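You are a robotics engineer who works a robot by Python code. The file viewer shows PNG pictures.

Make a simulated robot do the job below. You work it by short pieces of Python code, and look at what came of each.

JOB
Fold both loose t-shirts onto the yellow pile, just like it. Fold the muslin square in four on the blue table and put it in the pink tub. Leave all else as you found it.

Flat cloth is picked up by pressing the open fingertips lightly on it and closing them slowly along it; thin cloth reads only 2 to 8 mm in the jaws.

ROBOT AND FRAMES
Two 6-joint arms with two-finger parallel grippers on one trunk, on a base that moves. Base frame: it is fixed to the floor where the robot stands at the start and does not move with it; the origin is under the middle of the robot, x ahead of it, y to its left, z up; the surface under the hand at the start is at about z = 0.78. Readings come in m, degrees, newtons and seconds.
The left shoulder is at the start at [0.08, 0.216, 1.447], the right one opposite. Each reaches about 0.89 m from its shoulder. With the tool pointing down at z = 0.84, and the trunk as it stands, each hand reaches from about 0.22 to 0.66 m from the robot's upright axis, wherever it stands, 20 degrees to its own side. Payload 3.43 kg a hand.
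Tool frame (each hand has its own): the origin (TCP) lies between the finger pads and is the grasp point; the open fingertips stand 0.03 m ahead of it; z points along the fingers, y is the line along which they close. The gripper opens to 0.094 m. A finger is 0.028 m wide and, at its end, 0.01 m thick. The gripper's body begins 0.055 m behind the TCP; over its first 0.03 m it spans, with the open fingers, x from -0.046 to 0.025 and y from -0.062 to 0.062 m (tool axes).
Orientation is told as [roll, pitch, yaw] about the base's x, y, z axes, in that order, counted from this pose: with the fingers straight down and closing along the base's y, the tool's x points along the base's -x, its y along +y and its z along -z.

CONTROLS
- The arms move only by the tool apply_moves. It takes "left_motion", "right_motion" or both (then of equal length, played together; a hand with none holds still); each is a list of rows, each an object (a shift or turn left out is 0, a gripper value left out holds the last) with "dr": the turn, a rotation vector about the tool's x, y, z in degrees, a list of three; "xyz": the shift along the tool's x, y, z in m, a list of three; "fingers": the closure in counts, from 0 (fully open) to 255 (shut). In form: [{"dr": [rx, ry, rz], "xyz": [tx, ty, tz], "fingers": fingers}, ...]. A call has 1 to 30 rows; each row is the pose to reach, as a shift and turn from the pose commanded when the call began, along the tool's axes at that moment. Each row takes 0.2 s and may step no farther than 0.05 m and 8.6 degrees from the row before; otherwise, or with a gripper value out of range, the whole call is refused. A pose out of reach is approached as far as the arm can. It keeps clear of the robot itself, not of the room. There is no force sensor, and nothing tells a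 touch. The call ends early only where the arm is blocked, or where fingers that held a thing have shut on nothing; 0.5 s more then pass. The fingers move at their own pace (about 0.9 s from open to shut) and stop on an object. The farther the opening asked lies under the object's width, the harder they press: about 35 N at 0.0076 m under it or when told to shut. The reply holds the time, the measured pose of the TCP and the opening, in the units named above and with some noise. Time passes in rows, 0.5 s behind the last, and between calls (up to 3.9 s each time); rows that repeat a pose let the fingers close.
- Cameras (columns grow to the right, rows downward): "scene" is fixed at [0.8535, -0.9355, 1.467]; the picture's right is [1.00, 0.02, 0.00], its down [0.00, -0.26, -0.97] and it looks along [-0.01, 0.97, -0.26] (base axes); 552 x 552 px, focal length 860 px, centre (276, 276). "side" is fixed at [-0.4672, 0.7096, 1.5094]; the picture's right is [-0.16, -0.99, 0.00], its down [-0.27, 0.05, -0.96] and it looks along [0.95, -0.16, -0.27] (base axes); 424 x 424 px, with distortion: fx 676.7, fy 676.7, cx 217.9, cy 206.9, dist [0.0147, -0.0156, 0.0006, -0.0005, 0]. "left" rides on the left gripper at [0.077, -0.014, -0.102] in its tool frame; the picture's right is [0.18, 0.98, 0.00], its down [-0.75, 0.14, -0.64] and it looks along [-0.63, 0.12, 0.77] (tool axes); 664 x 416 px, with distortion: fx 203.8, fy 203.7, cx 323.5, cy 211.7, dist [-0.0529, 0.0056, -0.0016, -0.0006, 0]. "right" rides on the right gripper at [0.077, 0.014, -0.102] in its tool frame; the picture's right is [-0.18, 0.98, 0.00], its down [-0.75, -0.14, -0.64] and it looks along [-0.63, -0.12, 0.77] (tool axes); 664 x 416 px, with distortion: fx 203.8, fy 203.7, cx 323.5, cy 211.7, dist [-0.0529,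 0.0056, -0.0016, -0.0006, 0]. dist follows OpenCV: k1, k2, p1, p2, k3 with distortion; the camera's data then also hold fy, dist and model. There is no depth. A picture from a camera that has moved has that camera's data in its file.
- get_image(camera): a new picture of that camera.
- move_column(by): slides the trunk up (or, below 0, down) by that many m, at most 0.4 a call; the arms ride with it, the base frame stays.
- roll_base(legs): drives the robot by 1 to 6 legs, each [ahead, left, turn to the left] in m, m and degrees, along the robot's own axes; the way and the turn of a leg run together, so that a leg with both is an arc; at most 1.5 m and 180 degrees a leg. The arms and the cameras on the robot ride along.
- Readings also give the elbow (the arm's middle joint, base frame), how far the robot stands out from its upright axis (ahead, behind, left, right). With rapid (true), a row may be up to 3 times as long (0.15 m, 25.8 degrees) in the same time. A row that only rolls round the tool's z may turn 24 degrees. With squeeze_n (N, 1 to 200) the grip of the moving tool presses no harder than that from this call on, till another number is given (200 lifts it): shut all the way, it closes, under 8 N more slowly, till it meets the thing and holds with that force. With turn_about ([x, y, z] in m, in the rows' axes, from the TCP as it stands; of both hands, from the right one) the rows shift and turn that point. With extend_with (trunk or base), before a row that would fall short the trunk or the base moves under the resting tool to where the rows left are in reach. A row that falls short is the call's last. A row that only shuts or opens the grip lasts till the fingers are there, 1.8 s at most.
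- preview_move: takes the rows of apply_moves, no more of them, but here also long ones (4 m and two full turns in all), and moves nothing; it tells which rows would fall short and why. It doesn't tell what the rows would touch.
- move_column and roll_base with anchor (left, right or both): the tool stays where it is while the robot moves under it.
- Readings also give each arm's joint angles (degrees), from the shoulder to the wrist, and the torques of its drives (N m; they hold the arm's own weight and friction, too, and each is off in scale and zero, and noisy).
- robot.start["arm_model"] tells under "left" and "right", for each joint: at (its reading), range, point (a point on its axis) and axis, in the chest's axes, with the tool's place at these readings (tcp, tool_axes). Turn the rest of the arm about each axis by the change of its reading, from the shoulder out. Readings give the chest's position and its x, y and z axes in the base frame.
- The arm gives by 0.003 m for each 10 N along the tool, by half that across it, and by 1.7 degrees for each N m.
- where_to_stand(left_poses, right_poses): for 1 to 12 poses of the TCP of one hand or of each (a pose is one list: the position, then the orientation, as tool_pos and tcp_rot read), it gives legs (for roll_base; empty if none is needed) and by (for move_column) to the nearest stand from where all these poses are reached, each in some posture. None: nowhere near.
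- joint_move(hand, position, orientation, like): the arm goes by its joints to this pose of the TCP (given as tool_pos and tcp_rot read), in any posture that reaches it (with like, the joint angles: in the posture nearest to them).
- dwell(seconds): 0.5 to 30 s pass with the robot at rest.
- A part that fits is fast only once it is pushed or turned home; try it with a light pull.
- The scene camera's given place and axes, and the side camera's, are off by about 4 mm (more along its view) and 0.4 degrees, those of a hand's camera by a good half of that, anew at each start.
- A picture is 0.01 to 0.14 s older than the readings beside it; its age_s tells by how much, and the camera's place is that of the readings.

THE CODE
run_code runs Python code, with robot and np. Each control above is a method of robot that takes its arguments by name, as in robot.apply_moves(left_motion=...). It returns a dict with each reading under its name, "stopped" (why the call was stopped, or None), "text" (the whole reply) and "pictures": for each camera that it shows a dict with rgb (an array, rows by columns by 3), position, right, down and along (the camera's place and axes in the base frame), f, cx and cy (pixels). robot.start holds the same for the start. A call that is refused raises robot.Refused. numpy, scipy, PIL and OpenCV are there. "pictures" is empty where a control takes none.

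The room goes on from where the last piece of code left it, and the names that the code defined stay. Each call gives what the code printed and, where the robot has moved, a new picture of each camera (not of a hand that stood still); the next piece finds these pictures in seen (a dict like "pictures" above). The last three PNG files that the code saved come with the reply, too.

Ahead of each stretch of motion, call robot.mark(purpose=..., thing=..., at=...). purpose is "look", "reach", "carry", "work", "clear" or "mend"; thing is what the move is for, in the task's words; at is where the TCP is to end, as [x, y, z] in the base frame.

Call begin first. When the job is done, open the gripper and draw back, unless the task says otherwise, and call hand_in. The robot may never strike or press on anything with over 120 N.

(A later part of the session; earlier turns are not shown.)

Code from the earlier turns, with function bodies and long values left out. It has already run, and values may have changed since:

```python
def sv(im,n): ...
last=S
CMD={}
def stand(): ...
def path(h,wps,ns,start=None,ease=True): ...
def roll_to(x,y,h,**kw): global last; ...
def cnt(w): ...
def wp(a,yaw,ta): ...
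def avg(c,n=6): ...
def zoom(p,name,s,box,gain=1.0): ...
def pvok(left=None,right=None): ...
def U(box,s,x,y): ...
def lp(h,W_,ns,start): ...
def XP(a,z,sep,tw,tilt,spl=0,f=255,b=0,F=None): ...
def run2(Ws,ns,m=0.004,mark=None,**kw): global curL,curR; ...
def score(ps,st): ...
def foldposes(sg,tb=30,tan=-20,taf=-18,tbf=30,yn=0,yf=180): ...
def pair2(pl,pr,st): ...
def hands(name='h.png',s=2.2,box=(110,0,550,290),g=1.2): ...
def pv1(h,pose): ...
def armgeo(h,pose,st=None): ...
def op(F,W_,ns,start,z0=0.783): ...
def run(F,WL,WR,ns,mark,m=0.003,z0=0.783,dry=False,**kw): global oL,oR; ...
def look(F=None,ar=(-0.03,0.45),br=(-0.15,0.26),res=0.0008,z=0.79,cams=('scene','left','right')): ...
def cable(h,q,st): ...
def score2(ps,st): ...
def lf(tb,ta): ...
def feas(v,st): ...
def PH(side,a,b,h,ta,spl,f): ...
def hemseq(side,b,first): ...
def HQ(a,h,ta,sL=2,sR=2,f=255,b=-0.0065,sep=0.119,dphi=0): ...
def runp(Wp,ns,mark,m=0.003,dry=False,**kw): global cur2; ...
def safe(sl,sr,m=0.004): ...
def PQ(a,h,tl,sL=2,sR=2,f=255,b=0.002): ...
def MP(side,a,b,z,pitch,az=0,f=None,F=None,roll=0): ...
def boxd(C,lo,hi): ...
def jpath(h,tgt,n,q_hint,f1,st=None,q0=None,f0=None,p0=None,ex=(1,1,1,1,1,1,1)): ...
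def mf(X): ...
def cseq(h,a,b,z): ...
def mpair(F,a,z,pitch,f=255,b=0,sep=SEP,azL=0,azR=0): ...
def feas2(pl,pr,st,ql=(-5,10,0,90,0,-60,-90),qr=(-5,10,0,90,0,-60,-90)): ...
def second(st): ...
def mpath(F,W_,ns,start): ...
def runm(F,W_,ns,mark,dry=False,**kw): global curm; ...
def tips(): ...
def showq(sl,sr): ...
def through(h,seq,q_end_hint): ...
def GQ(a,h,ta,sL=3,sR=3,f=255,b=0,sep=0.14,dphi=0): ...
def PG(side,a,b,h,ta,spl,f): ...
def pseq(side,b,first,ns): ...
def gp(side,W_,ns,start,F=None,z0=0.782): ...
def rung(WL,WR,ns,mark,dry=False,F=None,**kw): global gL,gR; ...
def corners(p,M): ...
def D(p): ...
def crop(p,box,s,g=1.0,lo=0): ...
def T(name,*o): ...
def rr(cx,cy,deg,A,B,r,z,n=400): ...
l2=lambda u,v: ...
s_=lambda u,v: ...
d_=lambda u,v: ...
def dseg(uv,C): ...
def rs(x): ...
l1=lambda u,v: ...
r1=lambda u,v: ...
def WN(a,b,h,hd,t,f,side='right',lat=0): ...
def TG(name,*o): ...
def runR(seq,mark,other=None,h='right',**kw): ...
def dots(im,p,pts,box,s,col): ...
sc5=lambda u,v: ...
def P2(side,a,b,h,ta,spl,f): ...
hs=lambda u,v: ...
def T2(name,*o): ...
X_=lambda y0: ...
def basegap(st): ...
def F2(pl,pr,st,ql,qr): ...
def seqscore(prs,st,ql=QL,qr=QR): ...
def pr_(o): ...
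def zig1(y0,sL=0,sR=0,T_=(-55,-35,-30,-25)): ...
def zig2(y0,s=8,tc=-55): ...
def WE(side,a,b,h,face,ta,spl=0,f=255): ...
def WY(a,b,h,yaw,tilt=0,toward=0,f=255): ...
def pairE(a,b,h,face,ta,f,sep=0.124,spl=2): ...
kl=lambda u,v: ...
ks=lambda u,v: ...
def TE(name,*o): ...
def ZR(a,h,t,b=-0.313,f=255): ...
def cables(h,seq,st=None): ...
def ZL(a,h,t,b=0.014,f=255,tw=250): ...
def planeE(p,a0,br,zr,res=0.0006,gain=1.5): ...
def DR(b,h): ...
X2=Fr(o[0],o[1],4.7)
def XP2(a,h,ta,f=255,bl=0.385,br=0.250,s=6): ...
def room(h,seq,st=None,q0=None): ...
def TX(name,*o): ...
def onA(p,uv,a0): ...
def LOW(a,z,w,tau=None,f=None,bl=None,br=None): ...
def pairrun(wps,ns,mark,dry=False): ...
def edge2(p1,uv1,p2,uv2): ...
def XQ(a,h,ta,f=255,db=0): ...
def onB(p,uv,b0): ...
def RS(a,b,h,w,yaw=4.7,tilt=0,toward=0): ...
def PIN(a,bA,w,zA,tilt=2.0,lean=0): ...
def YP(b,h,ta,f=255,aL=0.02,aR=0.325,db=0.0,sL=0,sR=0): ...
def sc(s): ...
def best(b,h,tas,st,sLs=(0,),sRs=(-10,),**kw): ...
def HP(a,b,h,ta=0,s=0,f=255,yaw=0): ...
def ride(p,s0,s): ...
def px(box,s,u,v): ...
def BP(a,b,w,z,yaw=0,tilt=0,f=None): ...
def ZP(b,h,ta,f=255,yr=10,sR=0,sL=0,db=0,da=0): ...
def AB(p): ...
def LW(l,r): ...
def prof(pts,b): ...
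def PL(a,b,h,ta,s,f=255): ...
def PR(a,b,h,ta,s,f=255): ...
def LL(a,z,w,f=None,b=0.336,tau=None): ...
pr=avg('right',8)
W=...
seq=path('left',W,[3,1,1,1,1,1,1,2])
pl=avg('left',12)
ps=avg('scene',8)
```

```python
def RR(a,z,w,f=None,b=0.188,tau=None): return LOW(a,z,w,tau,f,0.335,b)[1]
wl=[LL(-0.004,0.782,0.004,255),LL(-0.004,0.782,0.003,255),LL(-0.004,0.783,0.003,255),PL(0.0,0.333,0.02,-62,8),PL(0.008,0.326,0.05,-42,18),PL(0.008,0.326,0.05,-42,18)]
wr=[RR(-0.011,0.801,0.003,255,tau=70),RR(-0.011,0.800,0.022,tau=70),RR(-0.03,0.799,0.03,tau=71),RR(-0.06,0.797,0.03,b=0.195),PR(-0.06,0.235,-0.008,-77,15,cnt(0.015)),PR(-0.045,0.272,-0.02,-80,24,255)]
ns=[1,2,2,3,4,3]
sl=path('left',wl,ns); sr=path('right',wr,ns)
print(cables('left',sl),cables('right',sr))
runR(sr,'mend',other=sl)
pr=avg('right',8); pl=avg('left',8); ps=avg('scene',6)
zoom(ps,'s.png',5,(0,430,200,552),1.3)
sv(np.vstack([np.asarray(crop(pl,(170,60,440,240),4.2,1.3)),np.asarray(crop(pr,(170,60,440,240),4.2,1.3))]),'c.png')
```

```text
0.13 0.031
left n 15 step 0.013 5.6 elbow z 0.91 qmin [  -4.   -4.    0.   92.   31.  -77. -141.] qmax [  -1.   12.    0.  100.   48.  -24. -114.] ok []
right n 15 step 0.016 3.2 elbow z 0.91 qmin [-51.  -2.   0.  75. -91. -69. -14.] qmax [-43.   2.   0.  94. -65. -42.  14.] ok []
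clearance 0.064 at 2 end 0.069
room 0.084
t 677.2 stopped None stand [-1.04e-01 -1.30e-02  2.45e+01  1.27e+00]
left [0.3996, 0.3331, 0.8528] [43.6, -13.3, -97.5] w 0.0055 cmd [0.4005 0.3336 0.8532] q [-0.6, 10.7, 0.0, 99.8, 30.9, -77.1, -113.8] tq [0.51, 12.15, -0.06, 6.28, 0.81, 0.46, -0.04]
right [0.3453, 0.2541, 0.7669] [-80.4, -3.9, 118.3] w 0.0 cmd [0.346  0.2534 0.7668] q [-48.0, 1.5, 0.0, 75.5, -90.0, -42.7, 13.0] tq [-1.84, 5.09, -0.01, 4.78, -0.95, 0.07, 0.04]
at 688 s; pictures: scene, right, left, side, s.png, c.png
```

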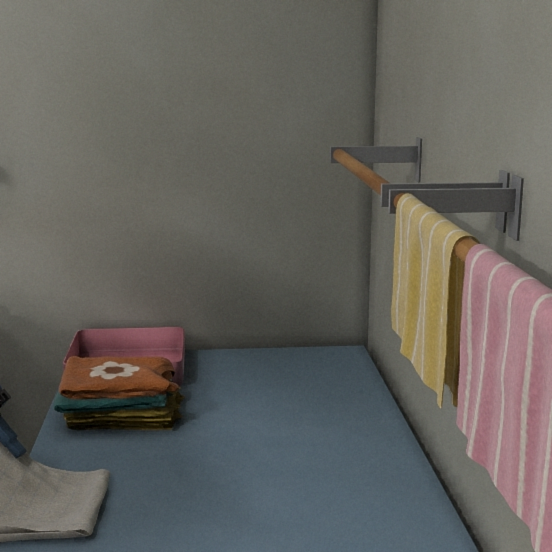

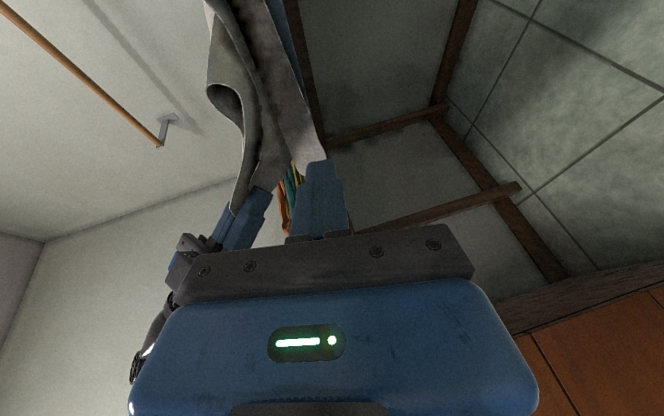

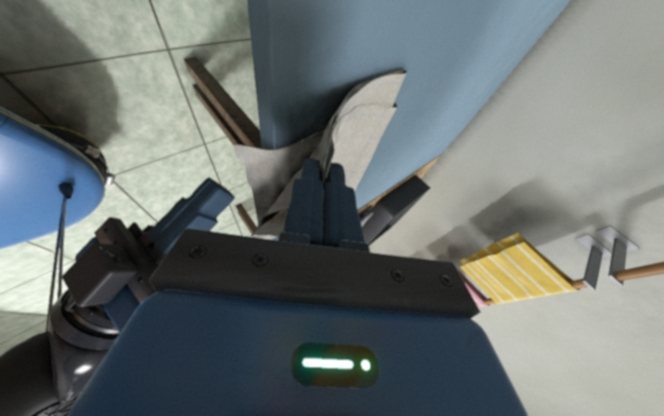

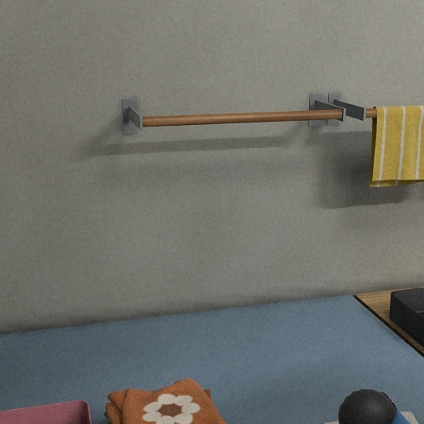

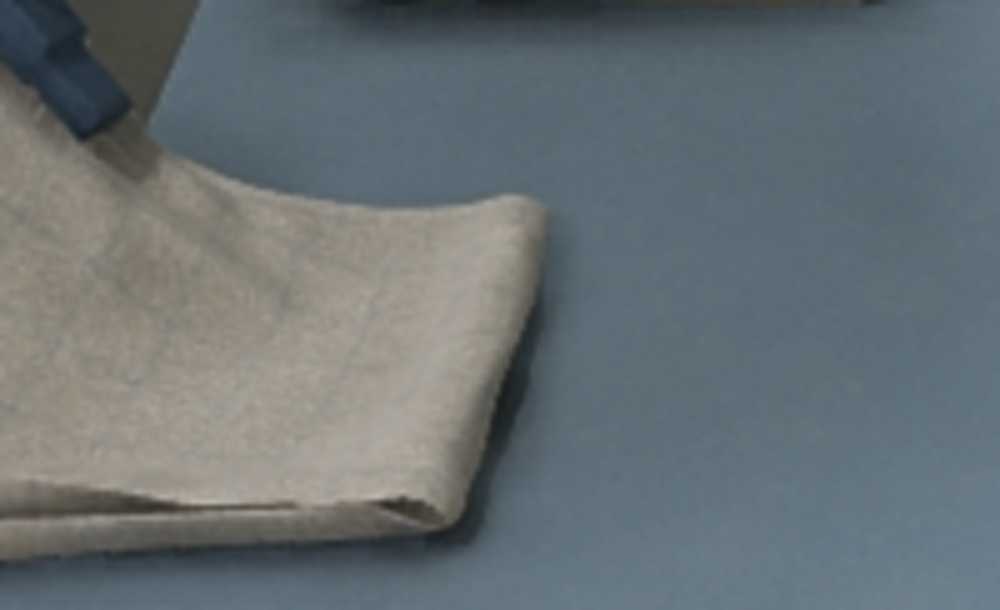

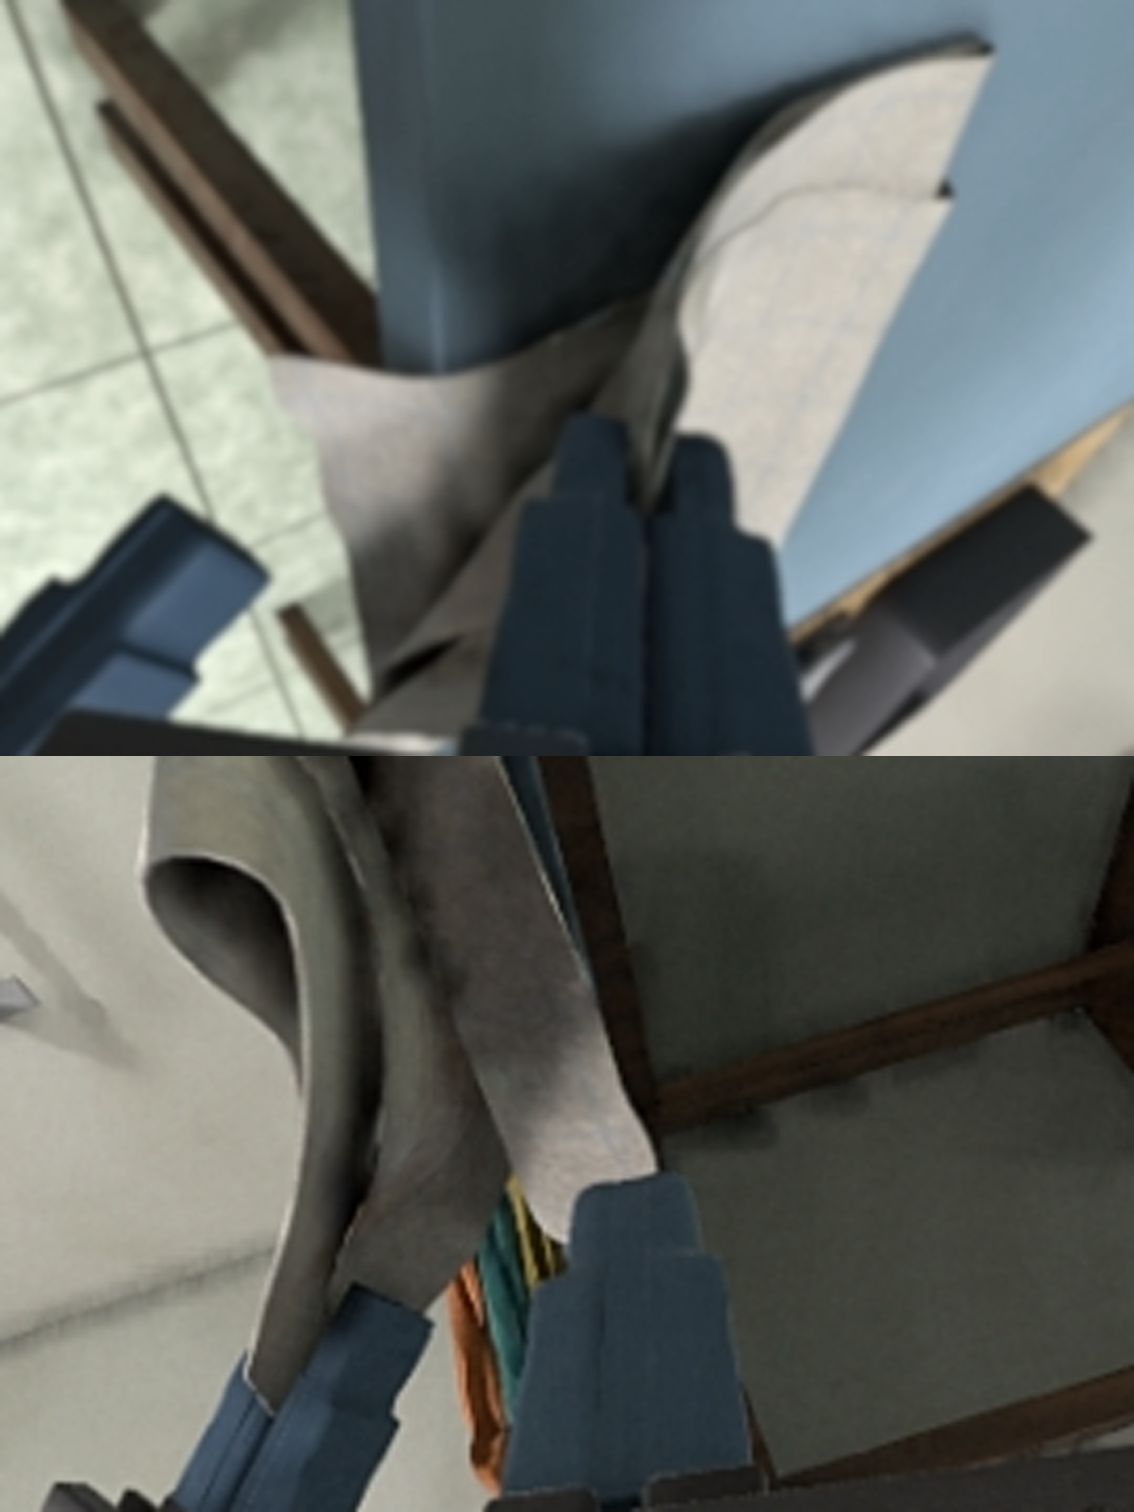

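```python
print('side edge at table edge',np.round(np.ravel(onA(pl,px((170,60),4.2,437,372),0.0)),4),'corner',np.round(np.ravel(onA(pl,px((170,60),4.2,268,353),-0.018)),4))
seq=path('right',[PR(-0.02,0.282,-0.018,-80,24,255),PR(-0.0065,0.283,-0.018,-80,24,255)],[2,3])
runR(seq,'mend')
print(np.round((np.array(last['right_tool_pos'])-CMD['right'][0]),4))
pl=avg('left',8); pr=avg('right',8)
sv(np.vstack([np.asarray(crop(pl,(170,60,440,240),4.2,1.3)),np.asarray(crop(pr,(170,60,440,240),4.2,1.3))]),'c.png')
```

```text
side edge at table edge [0.     0.3121 0.7723] corner [-0.018   0.2857  0.7213]
right n 5 step 0.016 0.0 elbow z 0.91 qmin [-45.   4.   0.  70. -93. -40.  14.] qmax [-42.   6.   0.  73. -92. -37.  15.] ok []
clearance 0.049 at 4 end 0.049
room 0.075
t 694.7 stopped None stand [-1.04e-01 -1.30e-02  2.45e+01  1.27e+00]
left [0.3996, 0.3332, 0.8527] [43.6, -13.3, -97.5] w 0.0055 cmd [0.4005 0.3336 0.8532] q [-0.6, 10.7, 0.0, 99.8, 30.9, -77.1, -113.8] tq [0.5, 12.59, -0.05, 6.23, 0.82, 0.44, -0.06]
right [0.383, 0.2677, 0.7683] [-81.1, -4.1, 118.3] w 0.0 cmd [0.3834 0.2675 0.7688] q [-43.1, 5.8, 0.0, 70.1, -93.6, -38.1, 15.7] tq [-0.67, 6.32, 0.02, 4.52, -0.86, -0.04, 0.09]
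[-0.0004  0.0002 -0.0005]
at 703 s; pictures: scene, right, side, c.png
```

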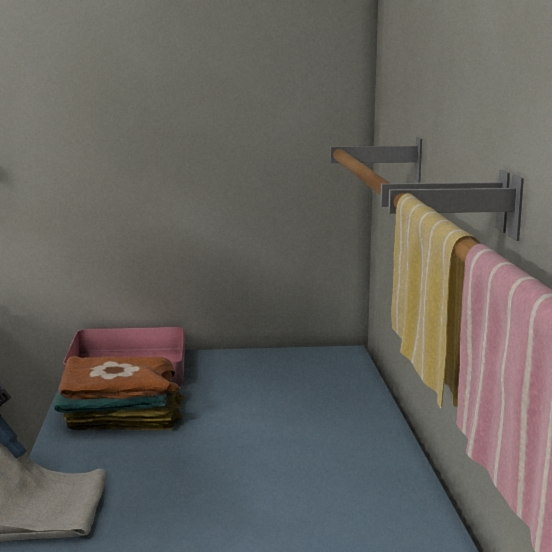

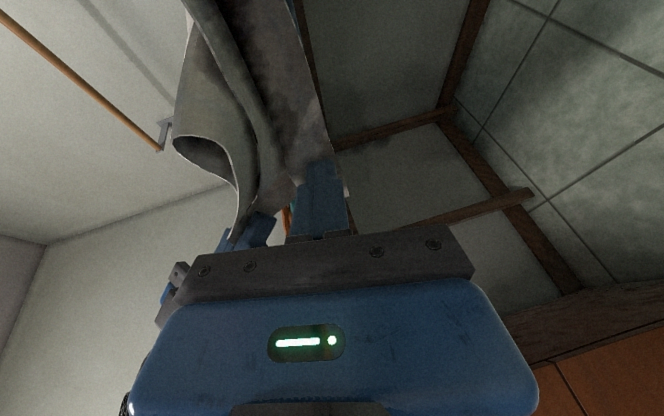

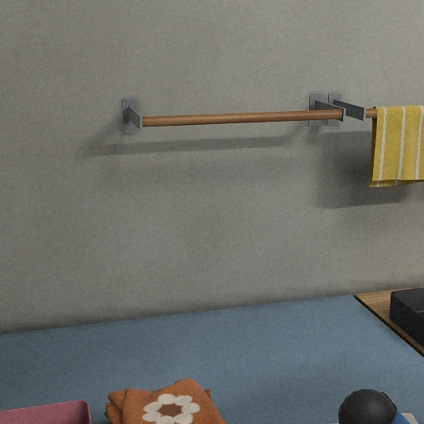

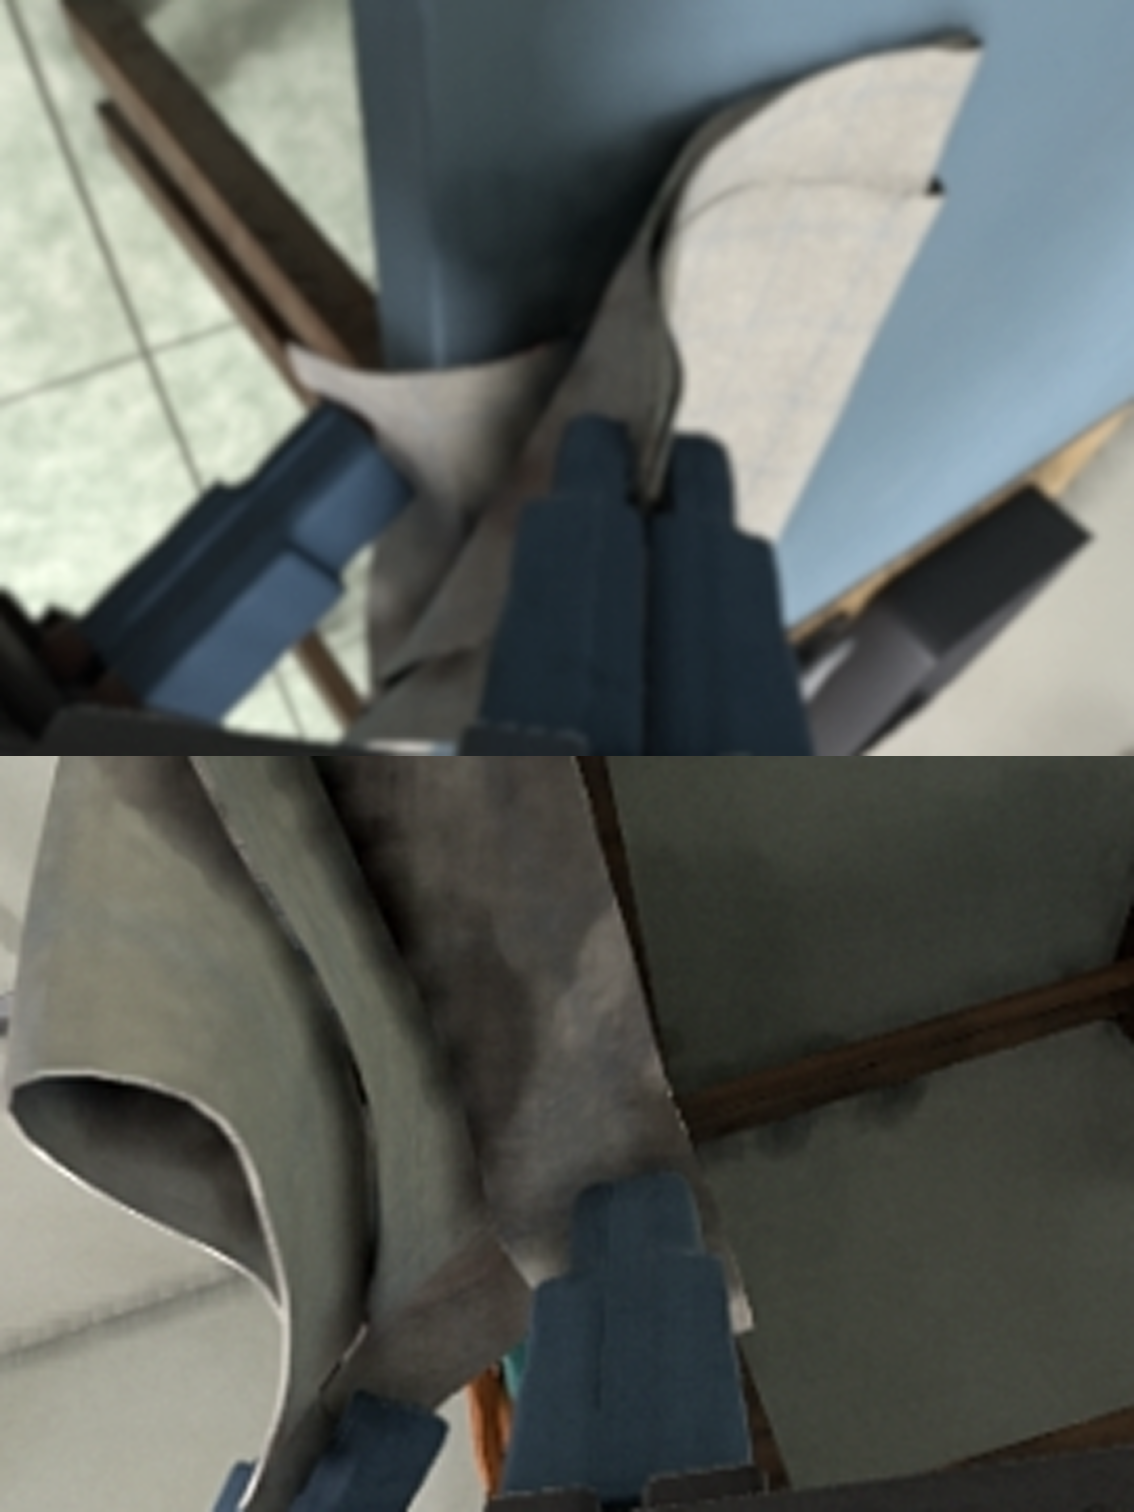

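```python
seq=path('right',[PR(-0.0025,0.283,-0.018,-80,24,255)],[2])
runR(seq,'mend')
print(np.round((np.array(last['right_tool_pos'])-CMD['right'][0]),4))
```

```text
right n 2 step 0.002 0.0 elbow z 0.91 qmin [-42.   7.   0.  69. -94. -37.  15.] qmax [-42.   7.   0.  69. -93. -37.  15.] ok []
clearance 0.049 at 0 end 0.049
room 0.071
t 708.7 stopped None stand [-1.04e-01 -1.30e-02  2.45e+01  1.27e+00]
left [0.3984, 0.333, 0.8535] [43.7, -13.2, -97.5] w 0.0055 cmd [0.4005 0.3336 0.8532] q [-0.6, 10.7, 0.0, 99.8, 30.9, -77.1, -113.8] tq [0.44, 12.36, -0.15, 6.24, 0.81, 0.47, -0.03]
right [0.3831, 0.2676, 0.7684] [-81.1, -4.1, 118.4] w 0.0 cmd [0.3874 0.2678 0.7688] q [-42.9, 5.9, 0.0, 69.9, -93.7, -37.9, 15.8] tq [2.15, 8.35, 0.47, 4.76, -0.98, -0.3, 0.08]
[-0.0043 -0.0002 -0.0004]
at 709 s; pictures: scene, side
```

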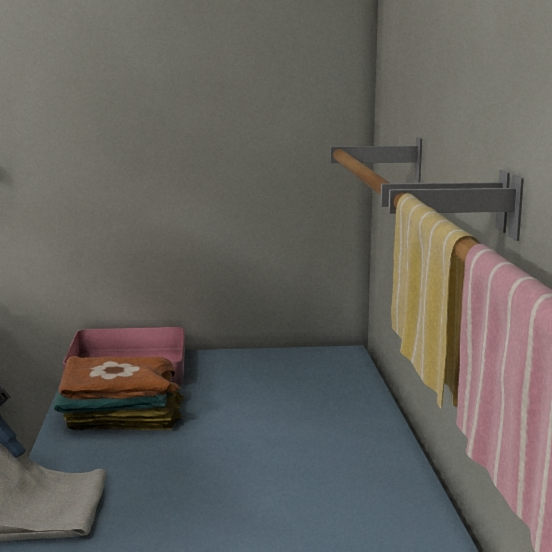

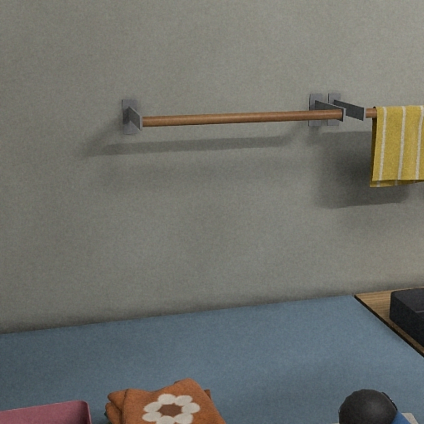

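```python
seq=[PR(-0.0049,b,-0.018,-80,24,255) for b in (0.283,0.289,0.296,0.303,0.310,0.317,0.322)]
sl=path('left',[PL(0.008,0.329,0.052,-38,18)],[7])
runR(seq,'mend',other=sl)
print(np.round((np.array(last['right_tool_pos'])-CMD['right'][0]),4))
pl=avg('left',8); pr=avg('right',8); ps=avg('scene',6)
sv(np.vstack([np.asarray(crop(pl,(170,60,440,240),4.2,1.3)),np.asarray(crop(pr,(170,20,440,240),4.2,1.3))]),'c.png')
zoom(ps,'s.png',5,(0,430,200,552),1.3)
```

```text
left n 7 step 0.001 0.6 elbow z 0.92 qmin [  -1.   12.    0.   97.   29.  -82. -114.] qmax [  -1.   14.    0.   98.   31.  -78. -112.] ok []
right n 7 step 0.007 0.0 elbow z 0.91 qmin [-45.   6.   0.  61. -95. -40.  15.] qmax [-42.  13.   0.  69. -93. -37.  18.] ok []
clearance 0.034 at 6 end 0.034
room 0.074
t 716.0 stopped None stand [-1.04e-01 -1.30e-02  2.45e+01  1.27e+00]
left [0.4005, 0.3364, 0.8555] [39.4, -13.8, -96.8] w 0.0055 cmd [0.4017 0.3367 0.8565] q [-0.7, 13.1, 0.0, 98.7, 29.0, -81.8, -111.8] tq [0.6, 13.53, -0.05, 6.21, 0.81, 0.39, -0.02]
right [0.3791, 0.3066, 0.7685] [-81.1, -4.1, 118.3] w 0.0 cmd [0.3818 0.3065 0.7688] q [-45.7, 12.2, 0.0, 61.7, -95.0, -40.7, 18.5] tq [0.65, 8.39, 0.0, 4.83, -0.91, -0.09, 0.01]
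[-0.0027  0.0001 -0.0003]
at 727 s; pictures: scene, right, left, side, c.png, s.png
```

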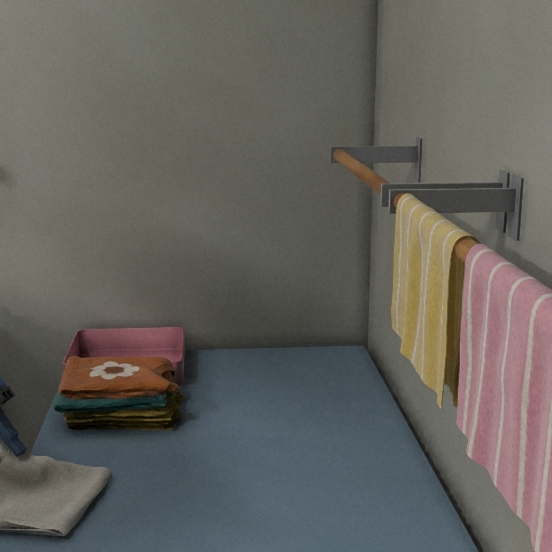

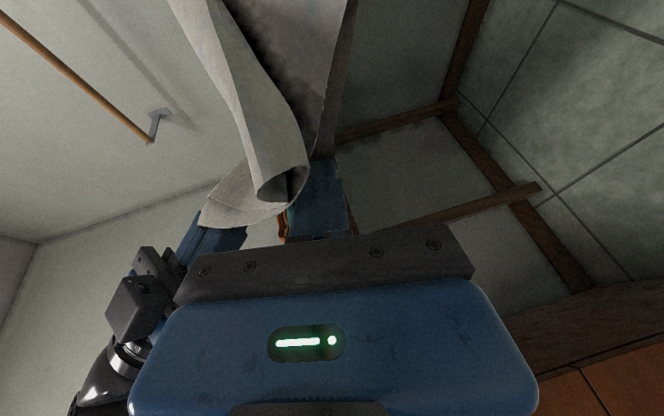

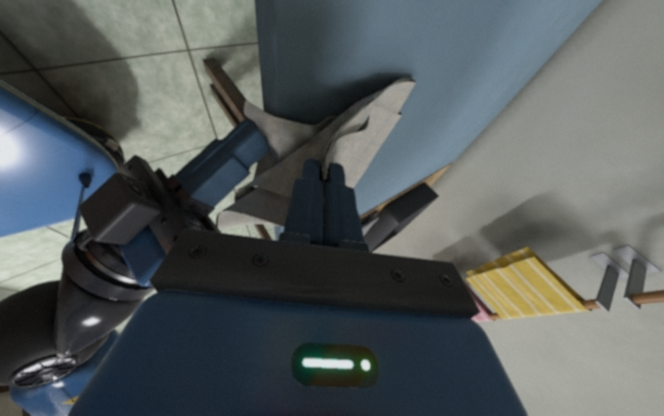

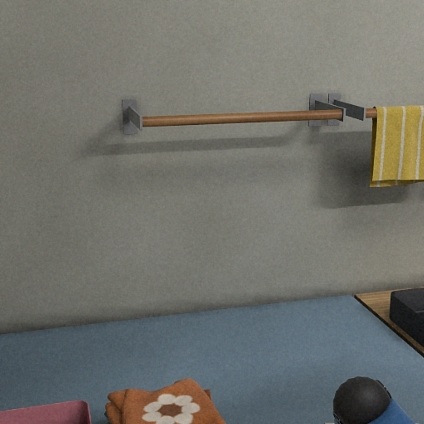

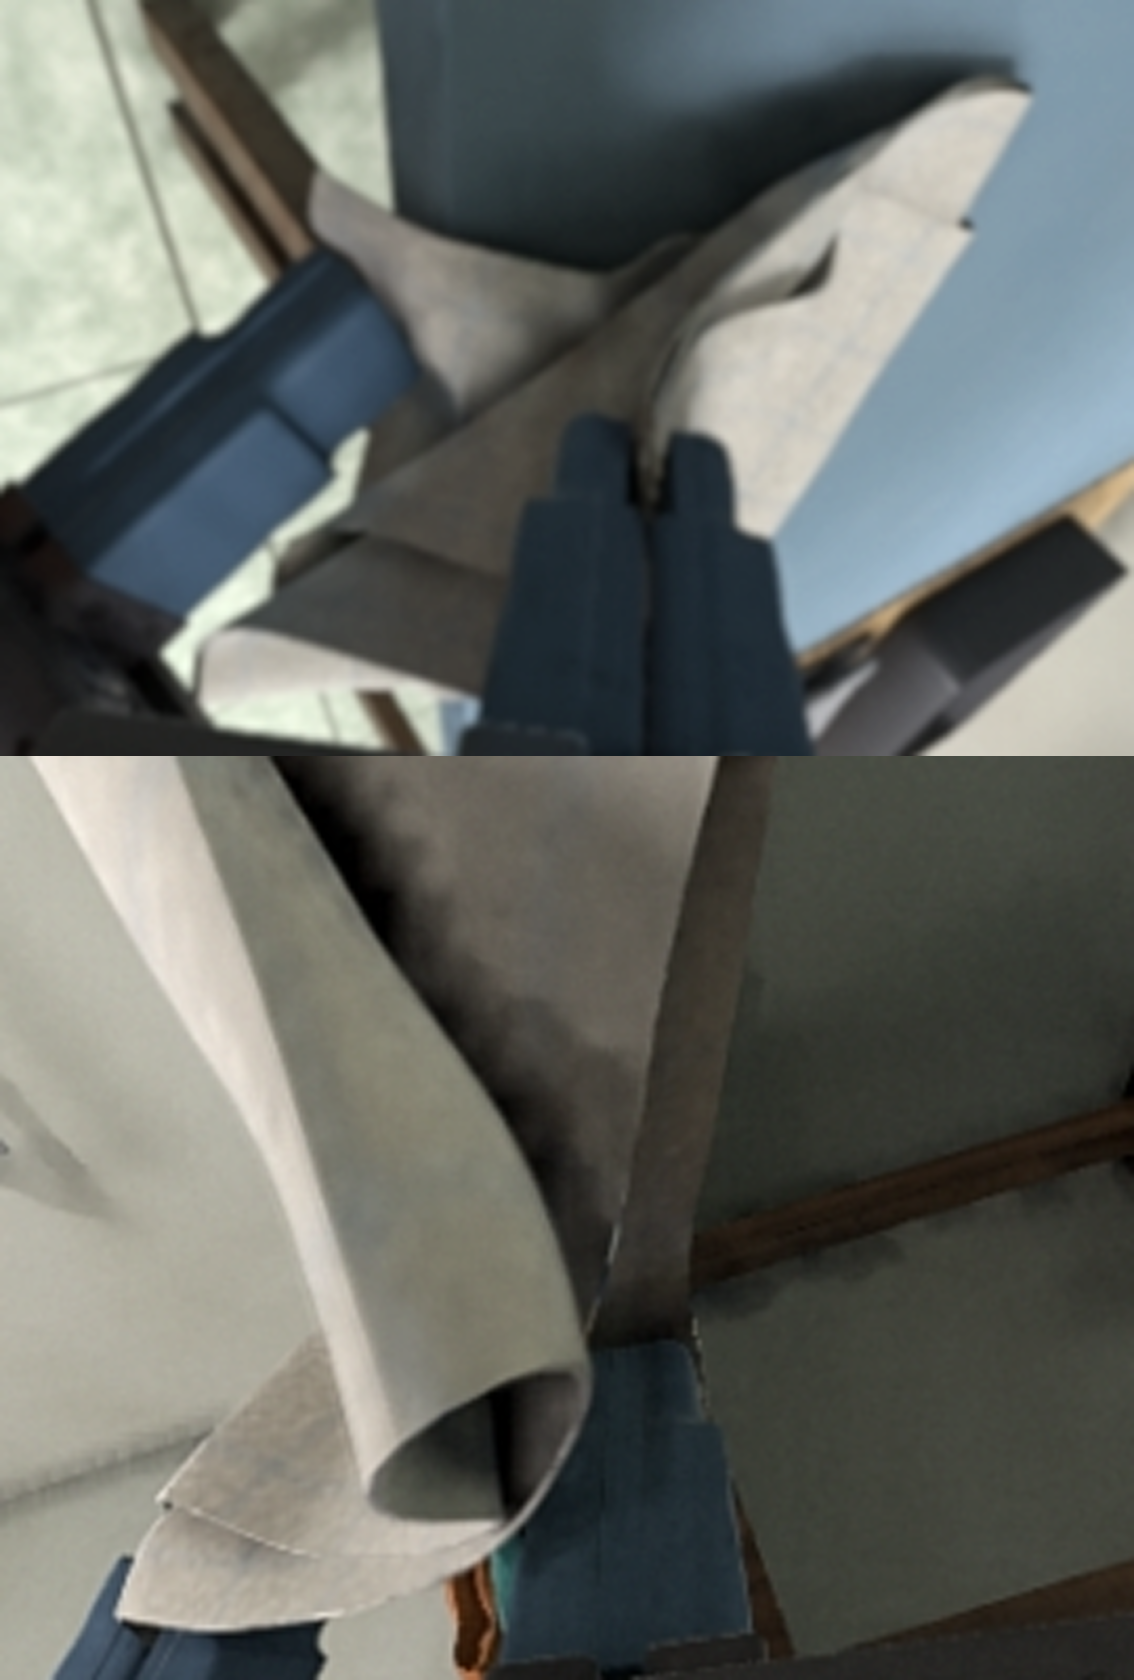

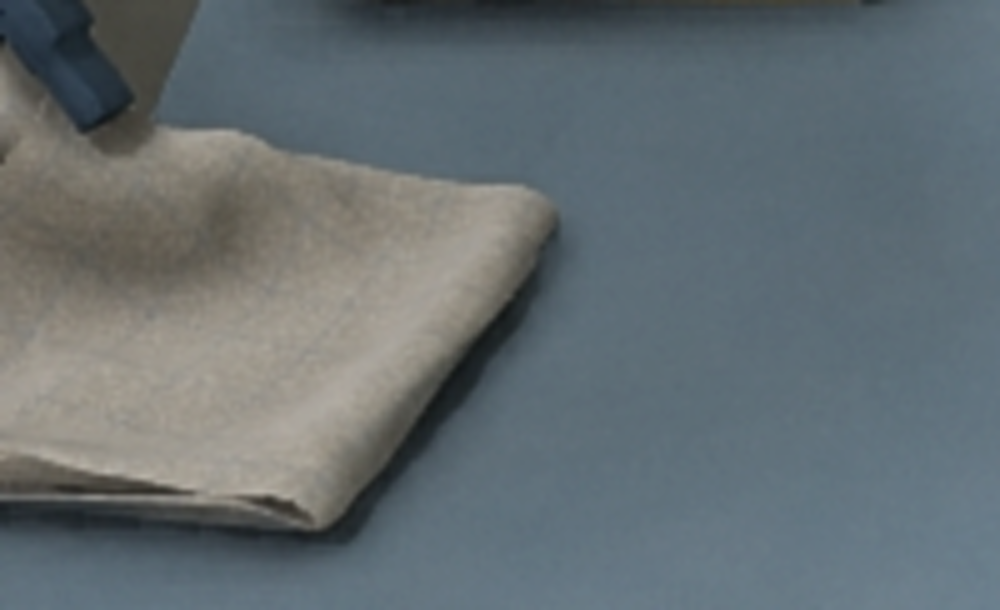

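```python
o=look(X2,(-0.10,0.20),(0.10,0.42),0.0006,0.786,('scene','left'))
pl=avg('left',12); pr=avg('right',12)
sv(crop(pl,(190,60,430,240),5,1.3),'c.png')
sv(crop(pr,(130,0,400,250),4.4,1.4),'d.png')
for nm,P,uv in [('L1 side edge at edge',pl,px((170,60),4.2,445,240)),('L1 corner',pl,px((170,60),4.2,318,170))]:
    print(nm,[np.round(np.ravel(onA(P,uv,a)),3).tolist() for a in (0.0,-0.01,-0.02)])
TX('top loop',(pl,(219,218)),(pr,(306,172)))
```

```text
L1 side edge at edge [[-0.0, 0.343, 0.77], [-0.01, 0.358, 0.79], [-0.02, 0.373, 0.81]]
L1 corner [[-0.0, 0.32, 0.704], [-0.01, 0.338, 0.733], [-0.02, 0.357, 0.763]]
top loop [[-0.0702  0.2345]] 0.7671 [0.0004, 0.0004]
at 747 s; pictures: o.png, c.png, d.png
```

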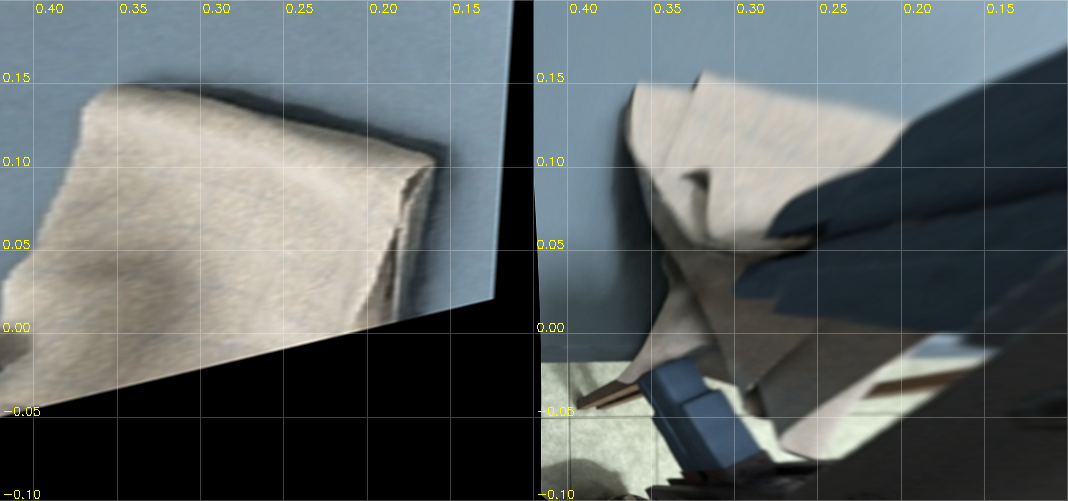

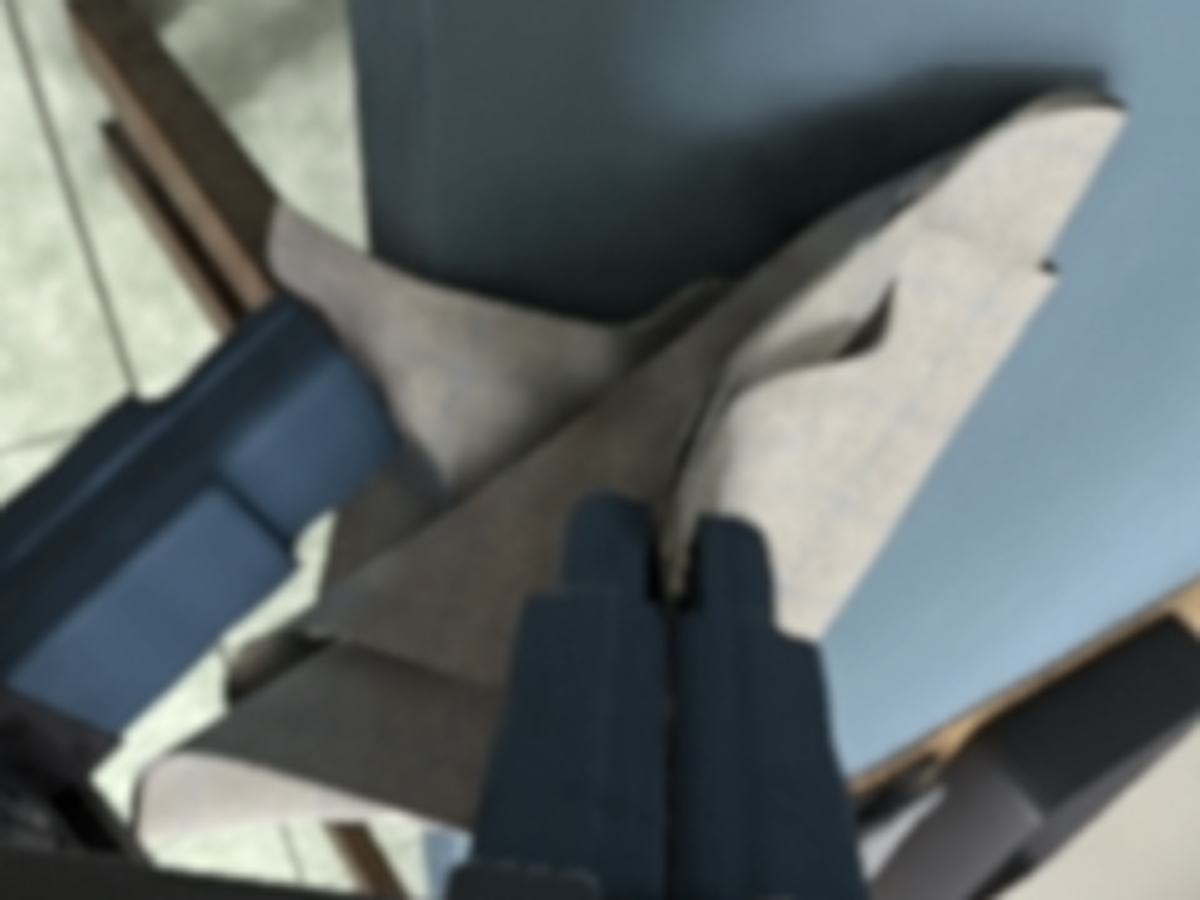

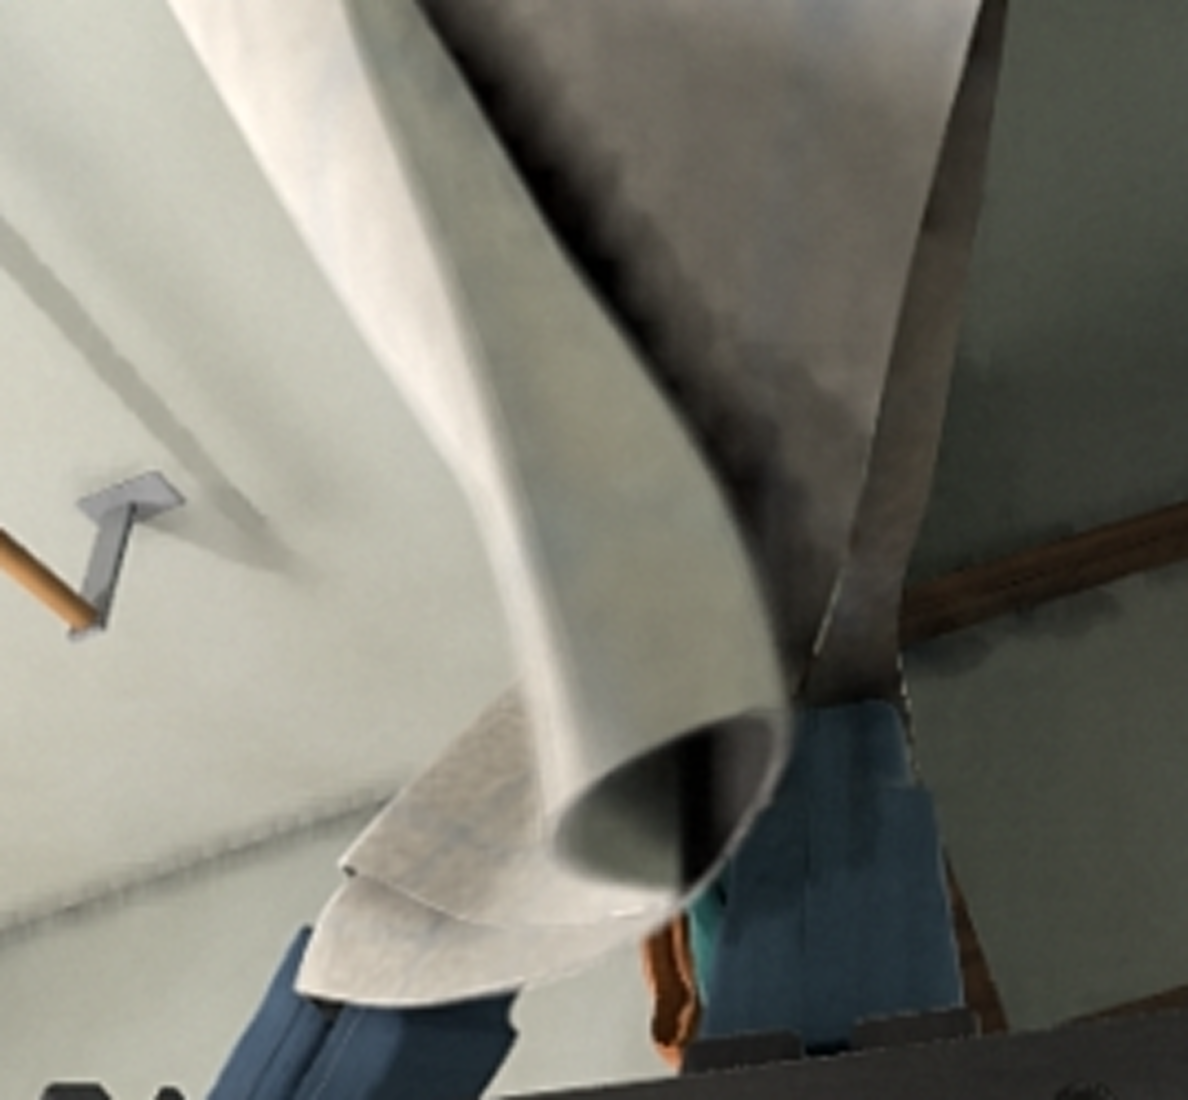

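```python
wr=[PR(-0.012,0.320,-0.018,-80,24,255),PR(-0.06,0.30,-0.018,-80,24,255),PR(-0.098,0.275,-0.022,-79,20,cnt(0.03)),PR(-0.105,0.235,-0.028,-77,14,cnt(0.06))]
sr=path('right',wr,[1,3,3,3]); print(cables('right',sr))
runR(sr,'mend')
pl=avg('left',8); pr=avg('right',8); ps=avg('scene',6)
sv(np.vstack([np.asarray(crop(pl,(170,60,440,240),4.2,1.3)),np.asarray(crop(pr,(170,20,440,240),4.2,1.3))]),'c.png')
zoom(ps,'s.png',5,(0,430,200,552),1.3)
```

```text
0.011
right n 10 step 0.019 2.1 elbow z 0.91 qmin [-59.  -2.   0.  62. -94. -62.  10.] qmax [-45.  12.   0.  80. -82. -40.  18.] ok []
clearance 0.037 at 0 end 0.098
room 0.080
PREVIEW right hand would fall short: row 7 (row 7: the arm would meet the robot's body; short by 0.009 m and 1.0 degrees; another posture of the arm reaches the last pose; with extend_with the robot looks for a place from which the rows are in reach)
at 762 s; pictures: scene, side, c.png, s.png
```

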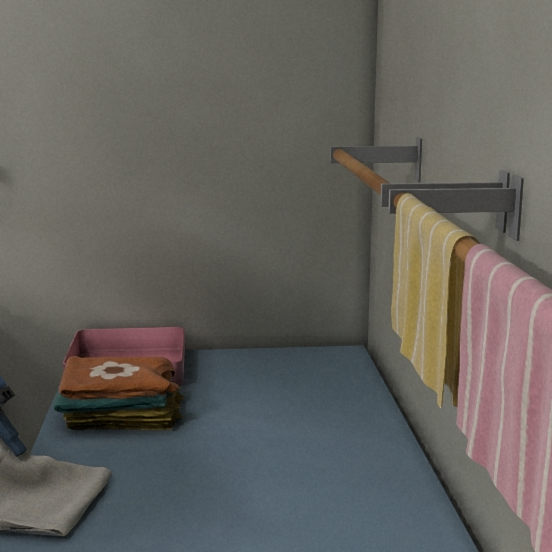

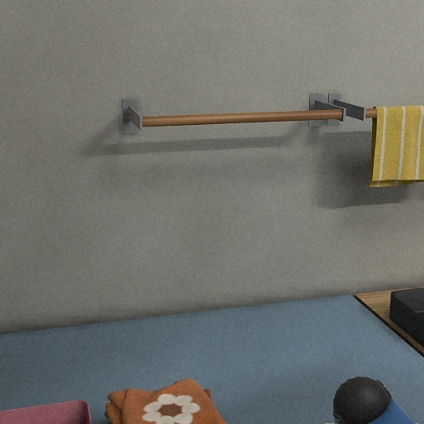

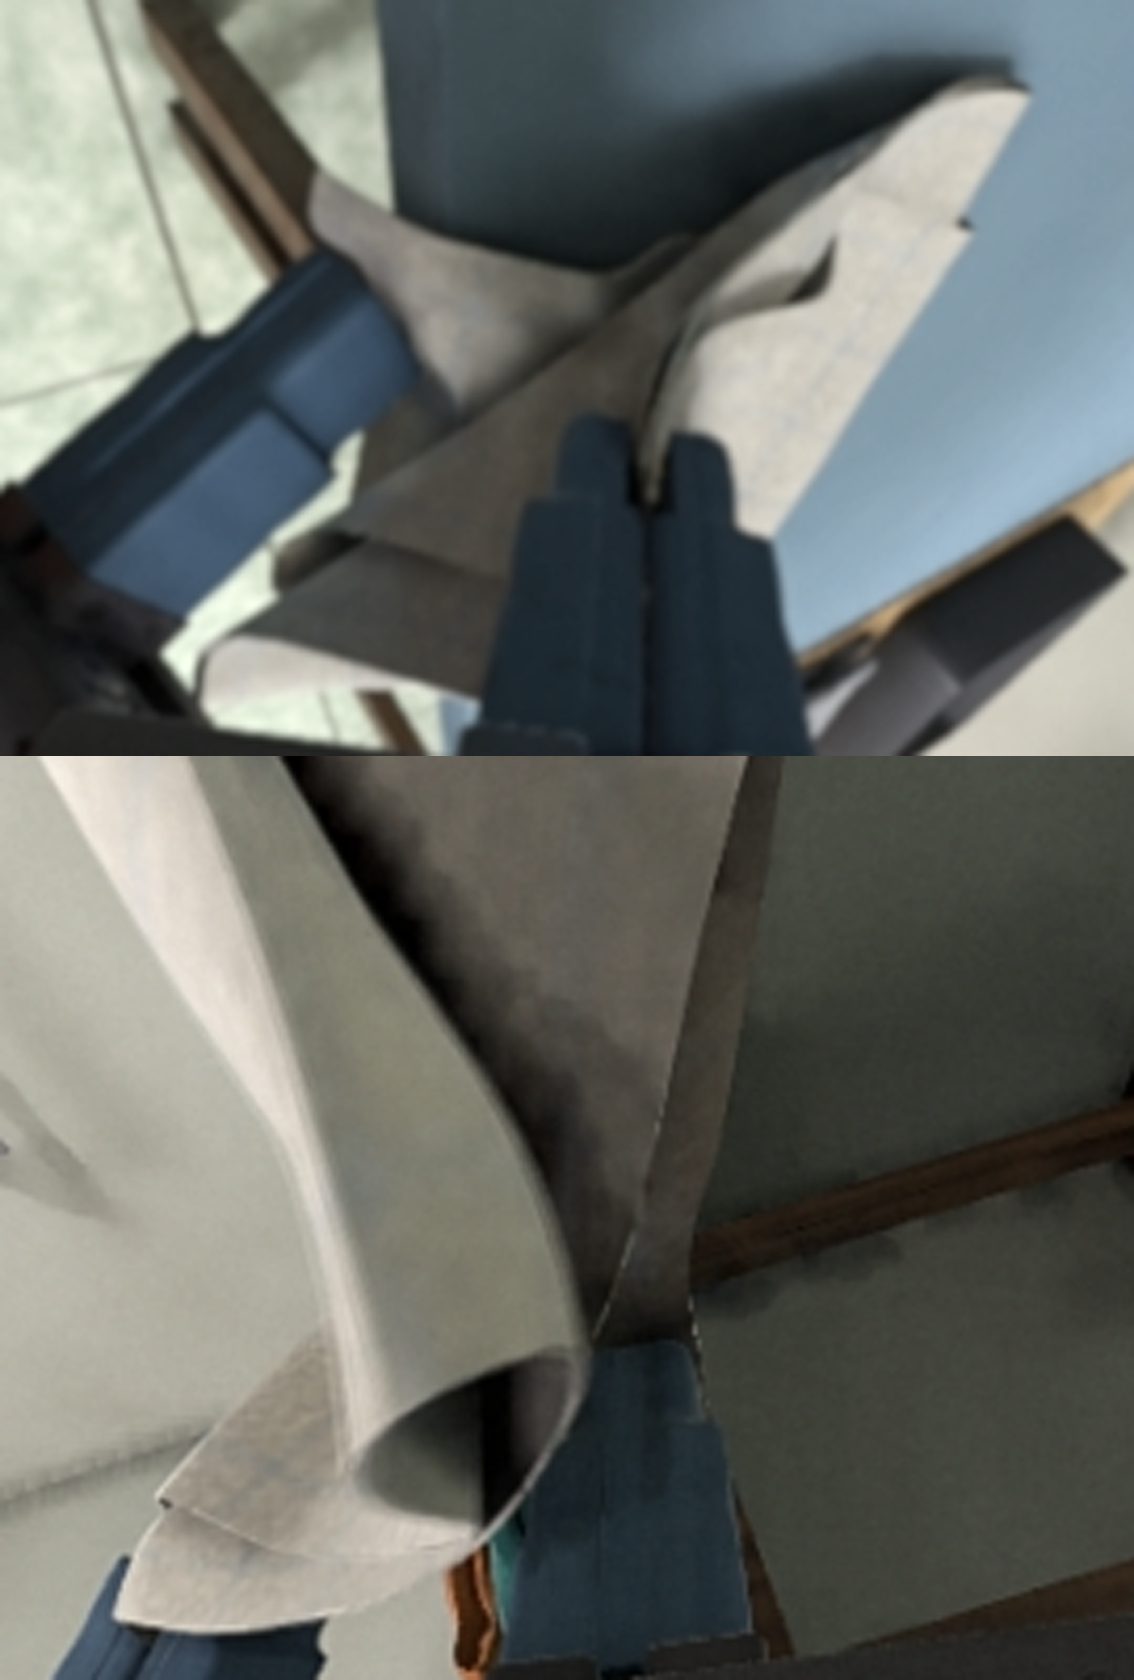

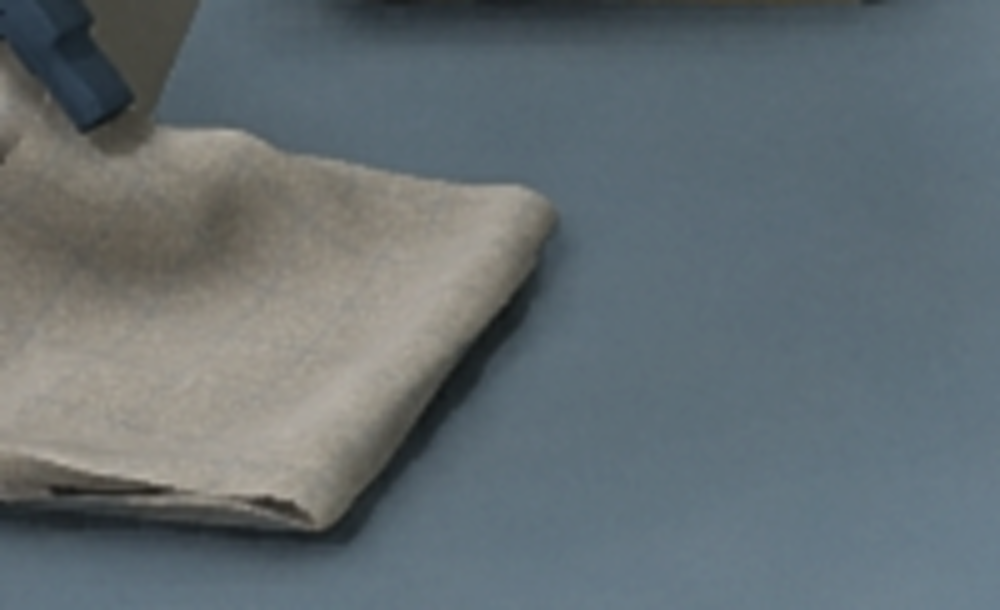

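```python
st=stand(); hd=np.radians(st[2])
robot.mark(purpose='mend',thing='muslin square',at=PR(-0.10,0.23,-0.028,-77,14)[0].tolist())
roll_to(st[0]-0.07*np.cos(hd),st[1]-0.07*np.sin(hd),st[2],anchor='left')
print([np.round(np.ravel(X2.inv(t[:2])),3) for t in tips()])
wr=[PR(-0.100,0.275,-0.022,-79,20,cnt(0.03)),PR(-0.105,0.228,-0.028,-76,12,cnt(0.06))]
sr=path('right',wr,[2,4]); print(cables('right',sr))
runR(sr,'mend')
pl=avg('left',8); pr=avg('right',8); ps=avg('scene',6)
sv(np.vstack([np.asarray(crop(pl,(170,60,440,240),4.2,1.3)),np.asarray(crop(pr,(170,20,440,240),4.2,1.3))]),'c.png')
zoom(ps,'s.png',5,(0,430,200,552),1.3)
```

```text
t 765.2 stopped None stand [-0.163 -0.042 24.5    1.27 ]
left [0.4031, 0.3369, 0.8549] [39.4, -13.9, -96.8] w 0.0055 cmd [0.4031 0.3369 0.8549] q [-0.7, 24.2, 0.0, 82.3, 29.6, -77.2, -114.5] tq [0.37, 17.0, -0.07, 6.34, 0.82, 0.33, -0.06]
right [0.3192, 0.2787, 0.7685] [-81.0, -4.1, 118.3] w 0.0 cmd [0.3192 0.2787 0.7685] q [-45.4, 12.4, 0.0, 61.6, -95.1, -40.5, 18.5] tq [-1.23, 8.12, 0.48, 4.52, -0.89, 0.18, 0.0]
[array([0.009, 0.329]), array([-0.07 ,  0.299])]
0.033
right n 6 step 0.023 2.1 elbow z 0.91 qmin [-50.   5.   0.  64. -92. -56.   8.] qmax [-48.  10.   0.  73. -82. -45.  16.] ok []
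clearance 0.091 at 0 end 0.111
room 0.156
t 767.7 stopped None stand [-0.163 -0.042 24.5    1.27 ]
left [0.4023, 0.3364, 0.8555] [39.4, -13.8, -96.8] w 0.0055 cmd [0.4031 0.3369 0.8549] q [-0.7, 24.2, 0.0, 82.3, 29.6, -77.2, -114.5] tq [0.44, 16.74, -0.08, 6.36, 0.77, 0.38, -0.03]
right [0.2872, 0.2094, 0.7615] [-76.2, -2.9, 106.5] w 0.0597 cmd [0.2878 0.2104 0.7611] q [-50.3, 4.2, 0.0, 74.1, -81.2, -56.0, 8.0] tq [-1.12, 6.43, -0.06, 3.91, -1.28, 0.28, 0.02]
at 779 s; pictures: scene, right, side, c.png, s.png
```

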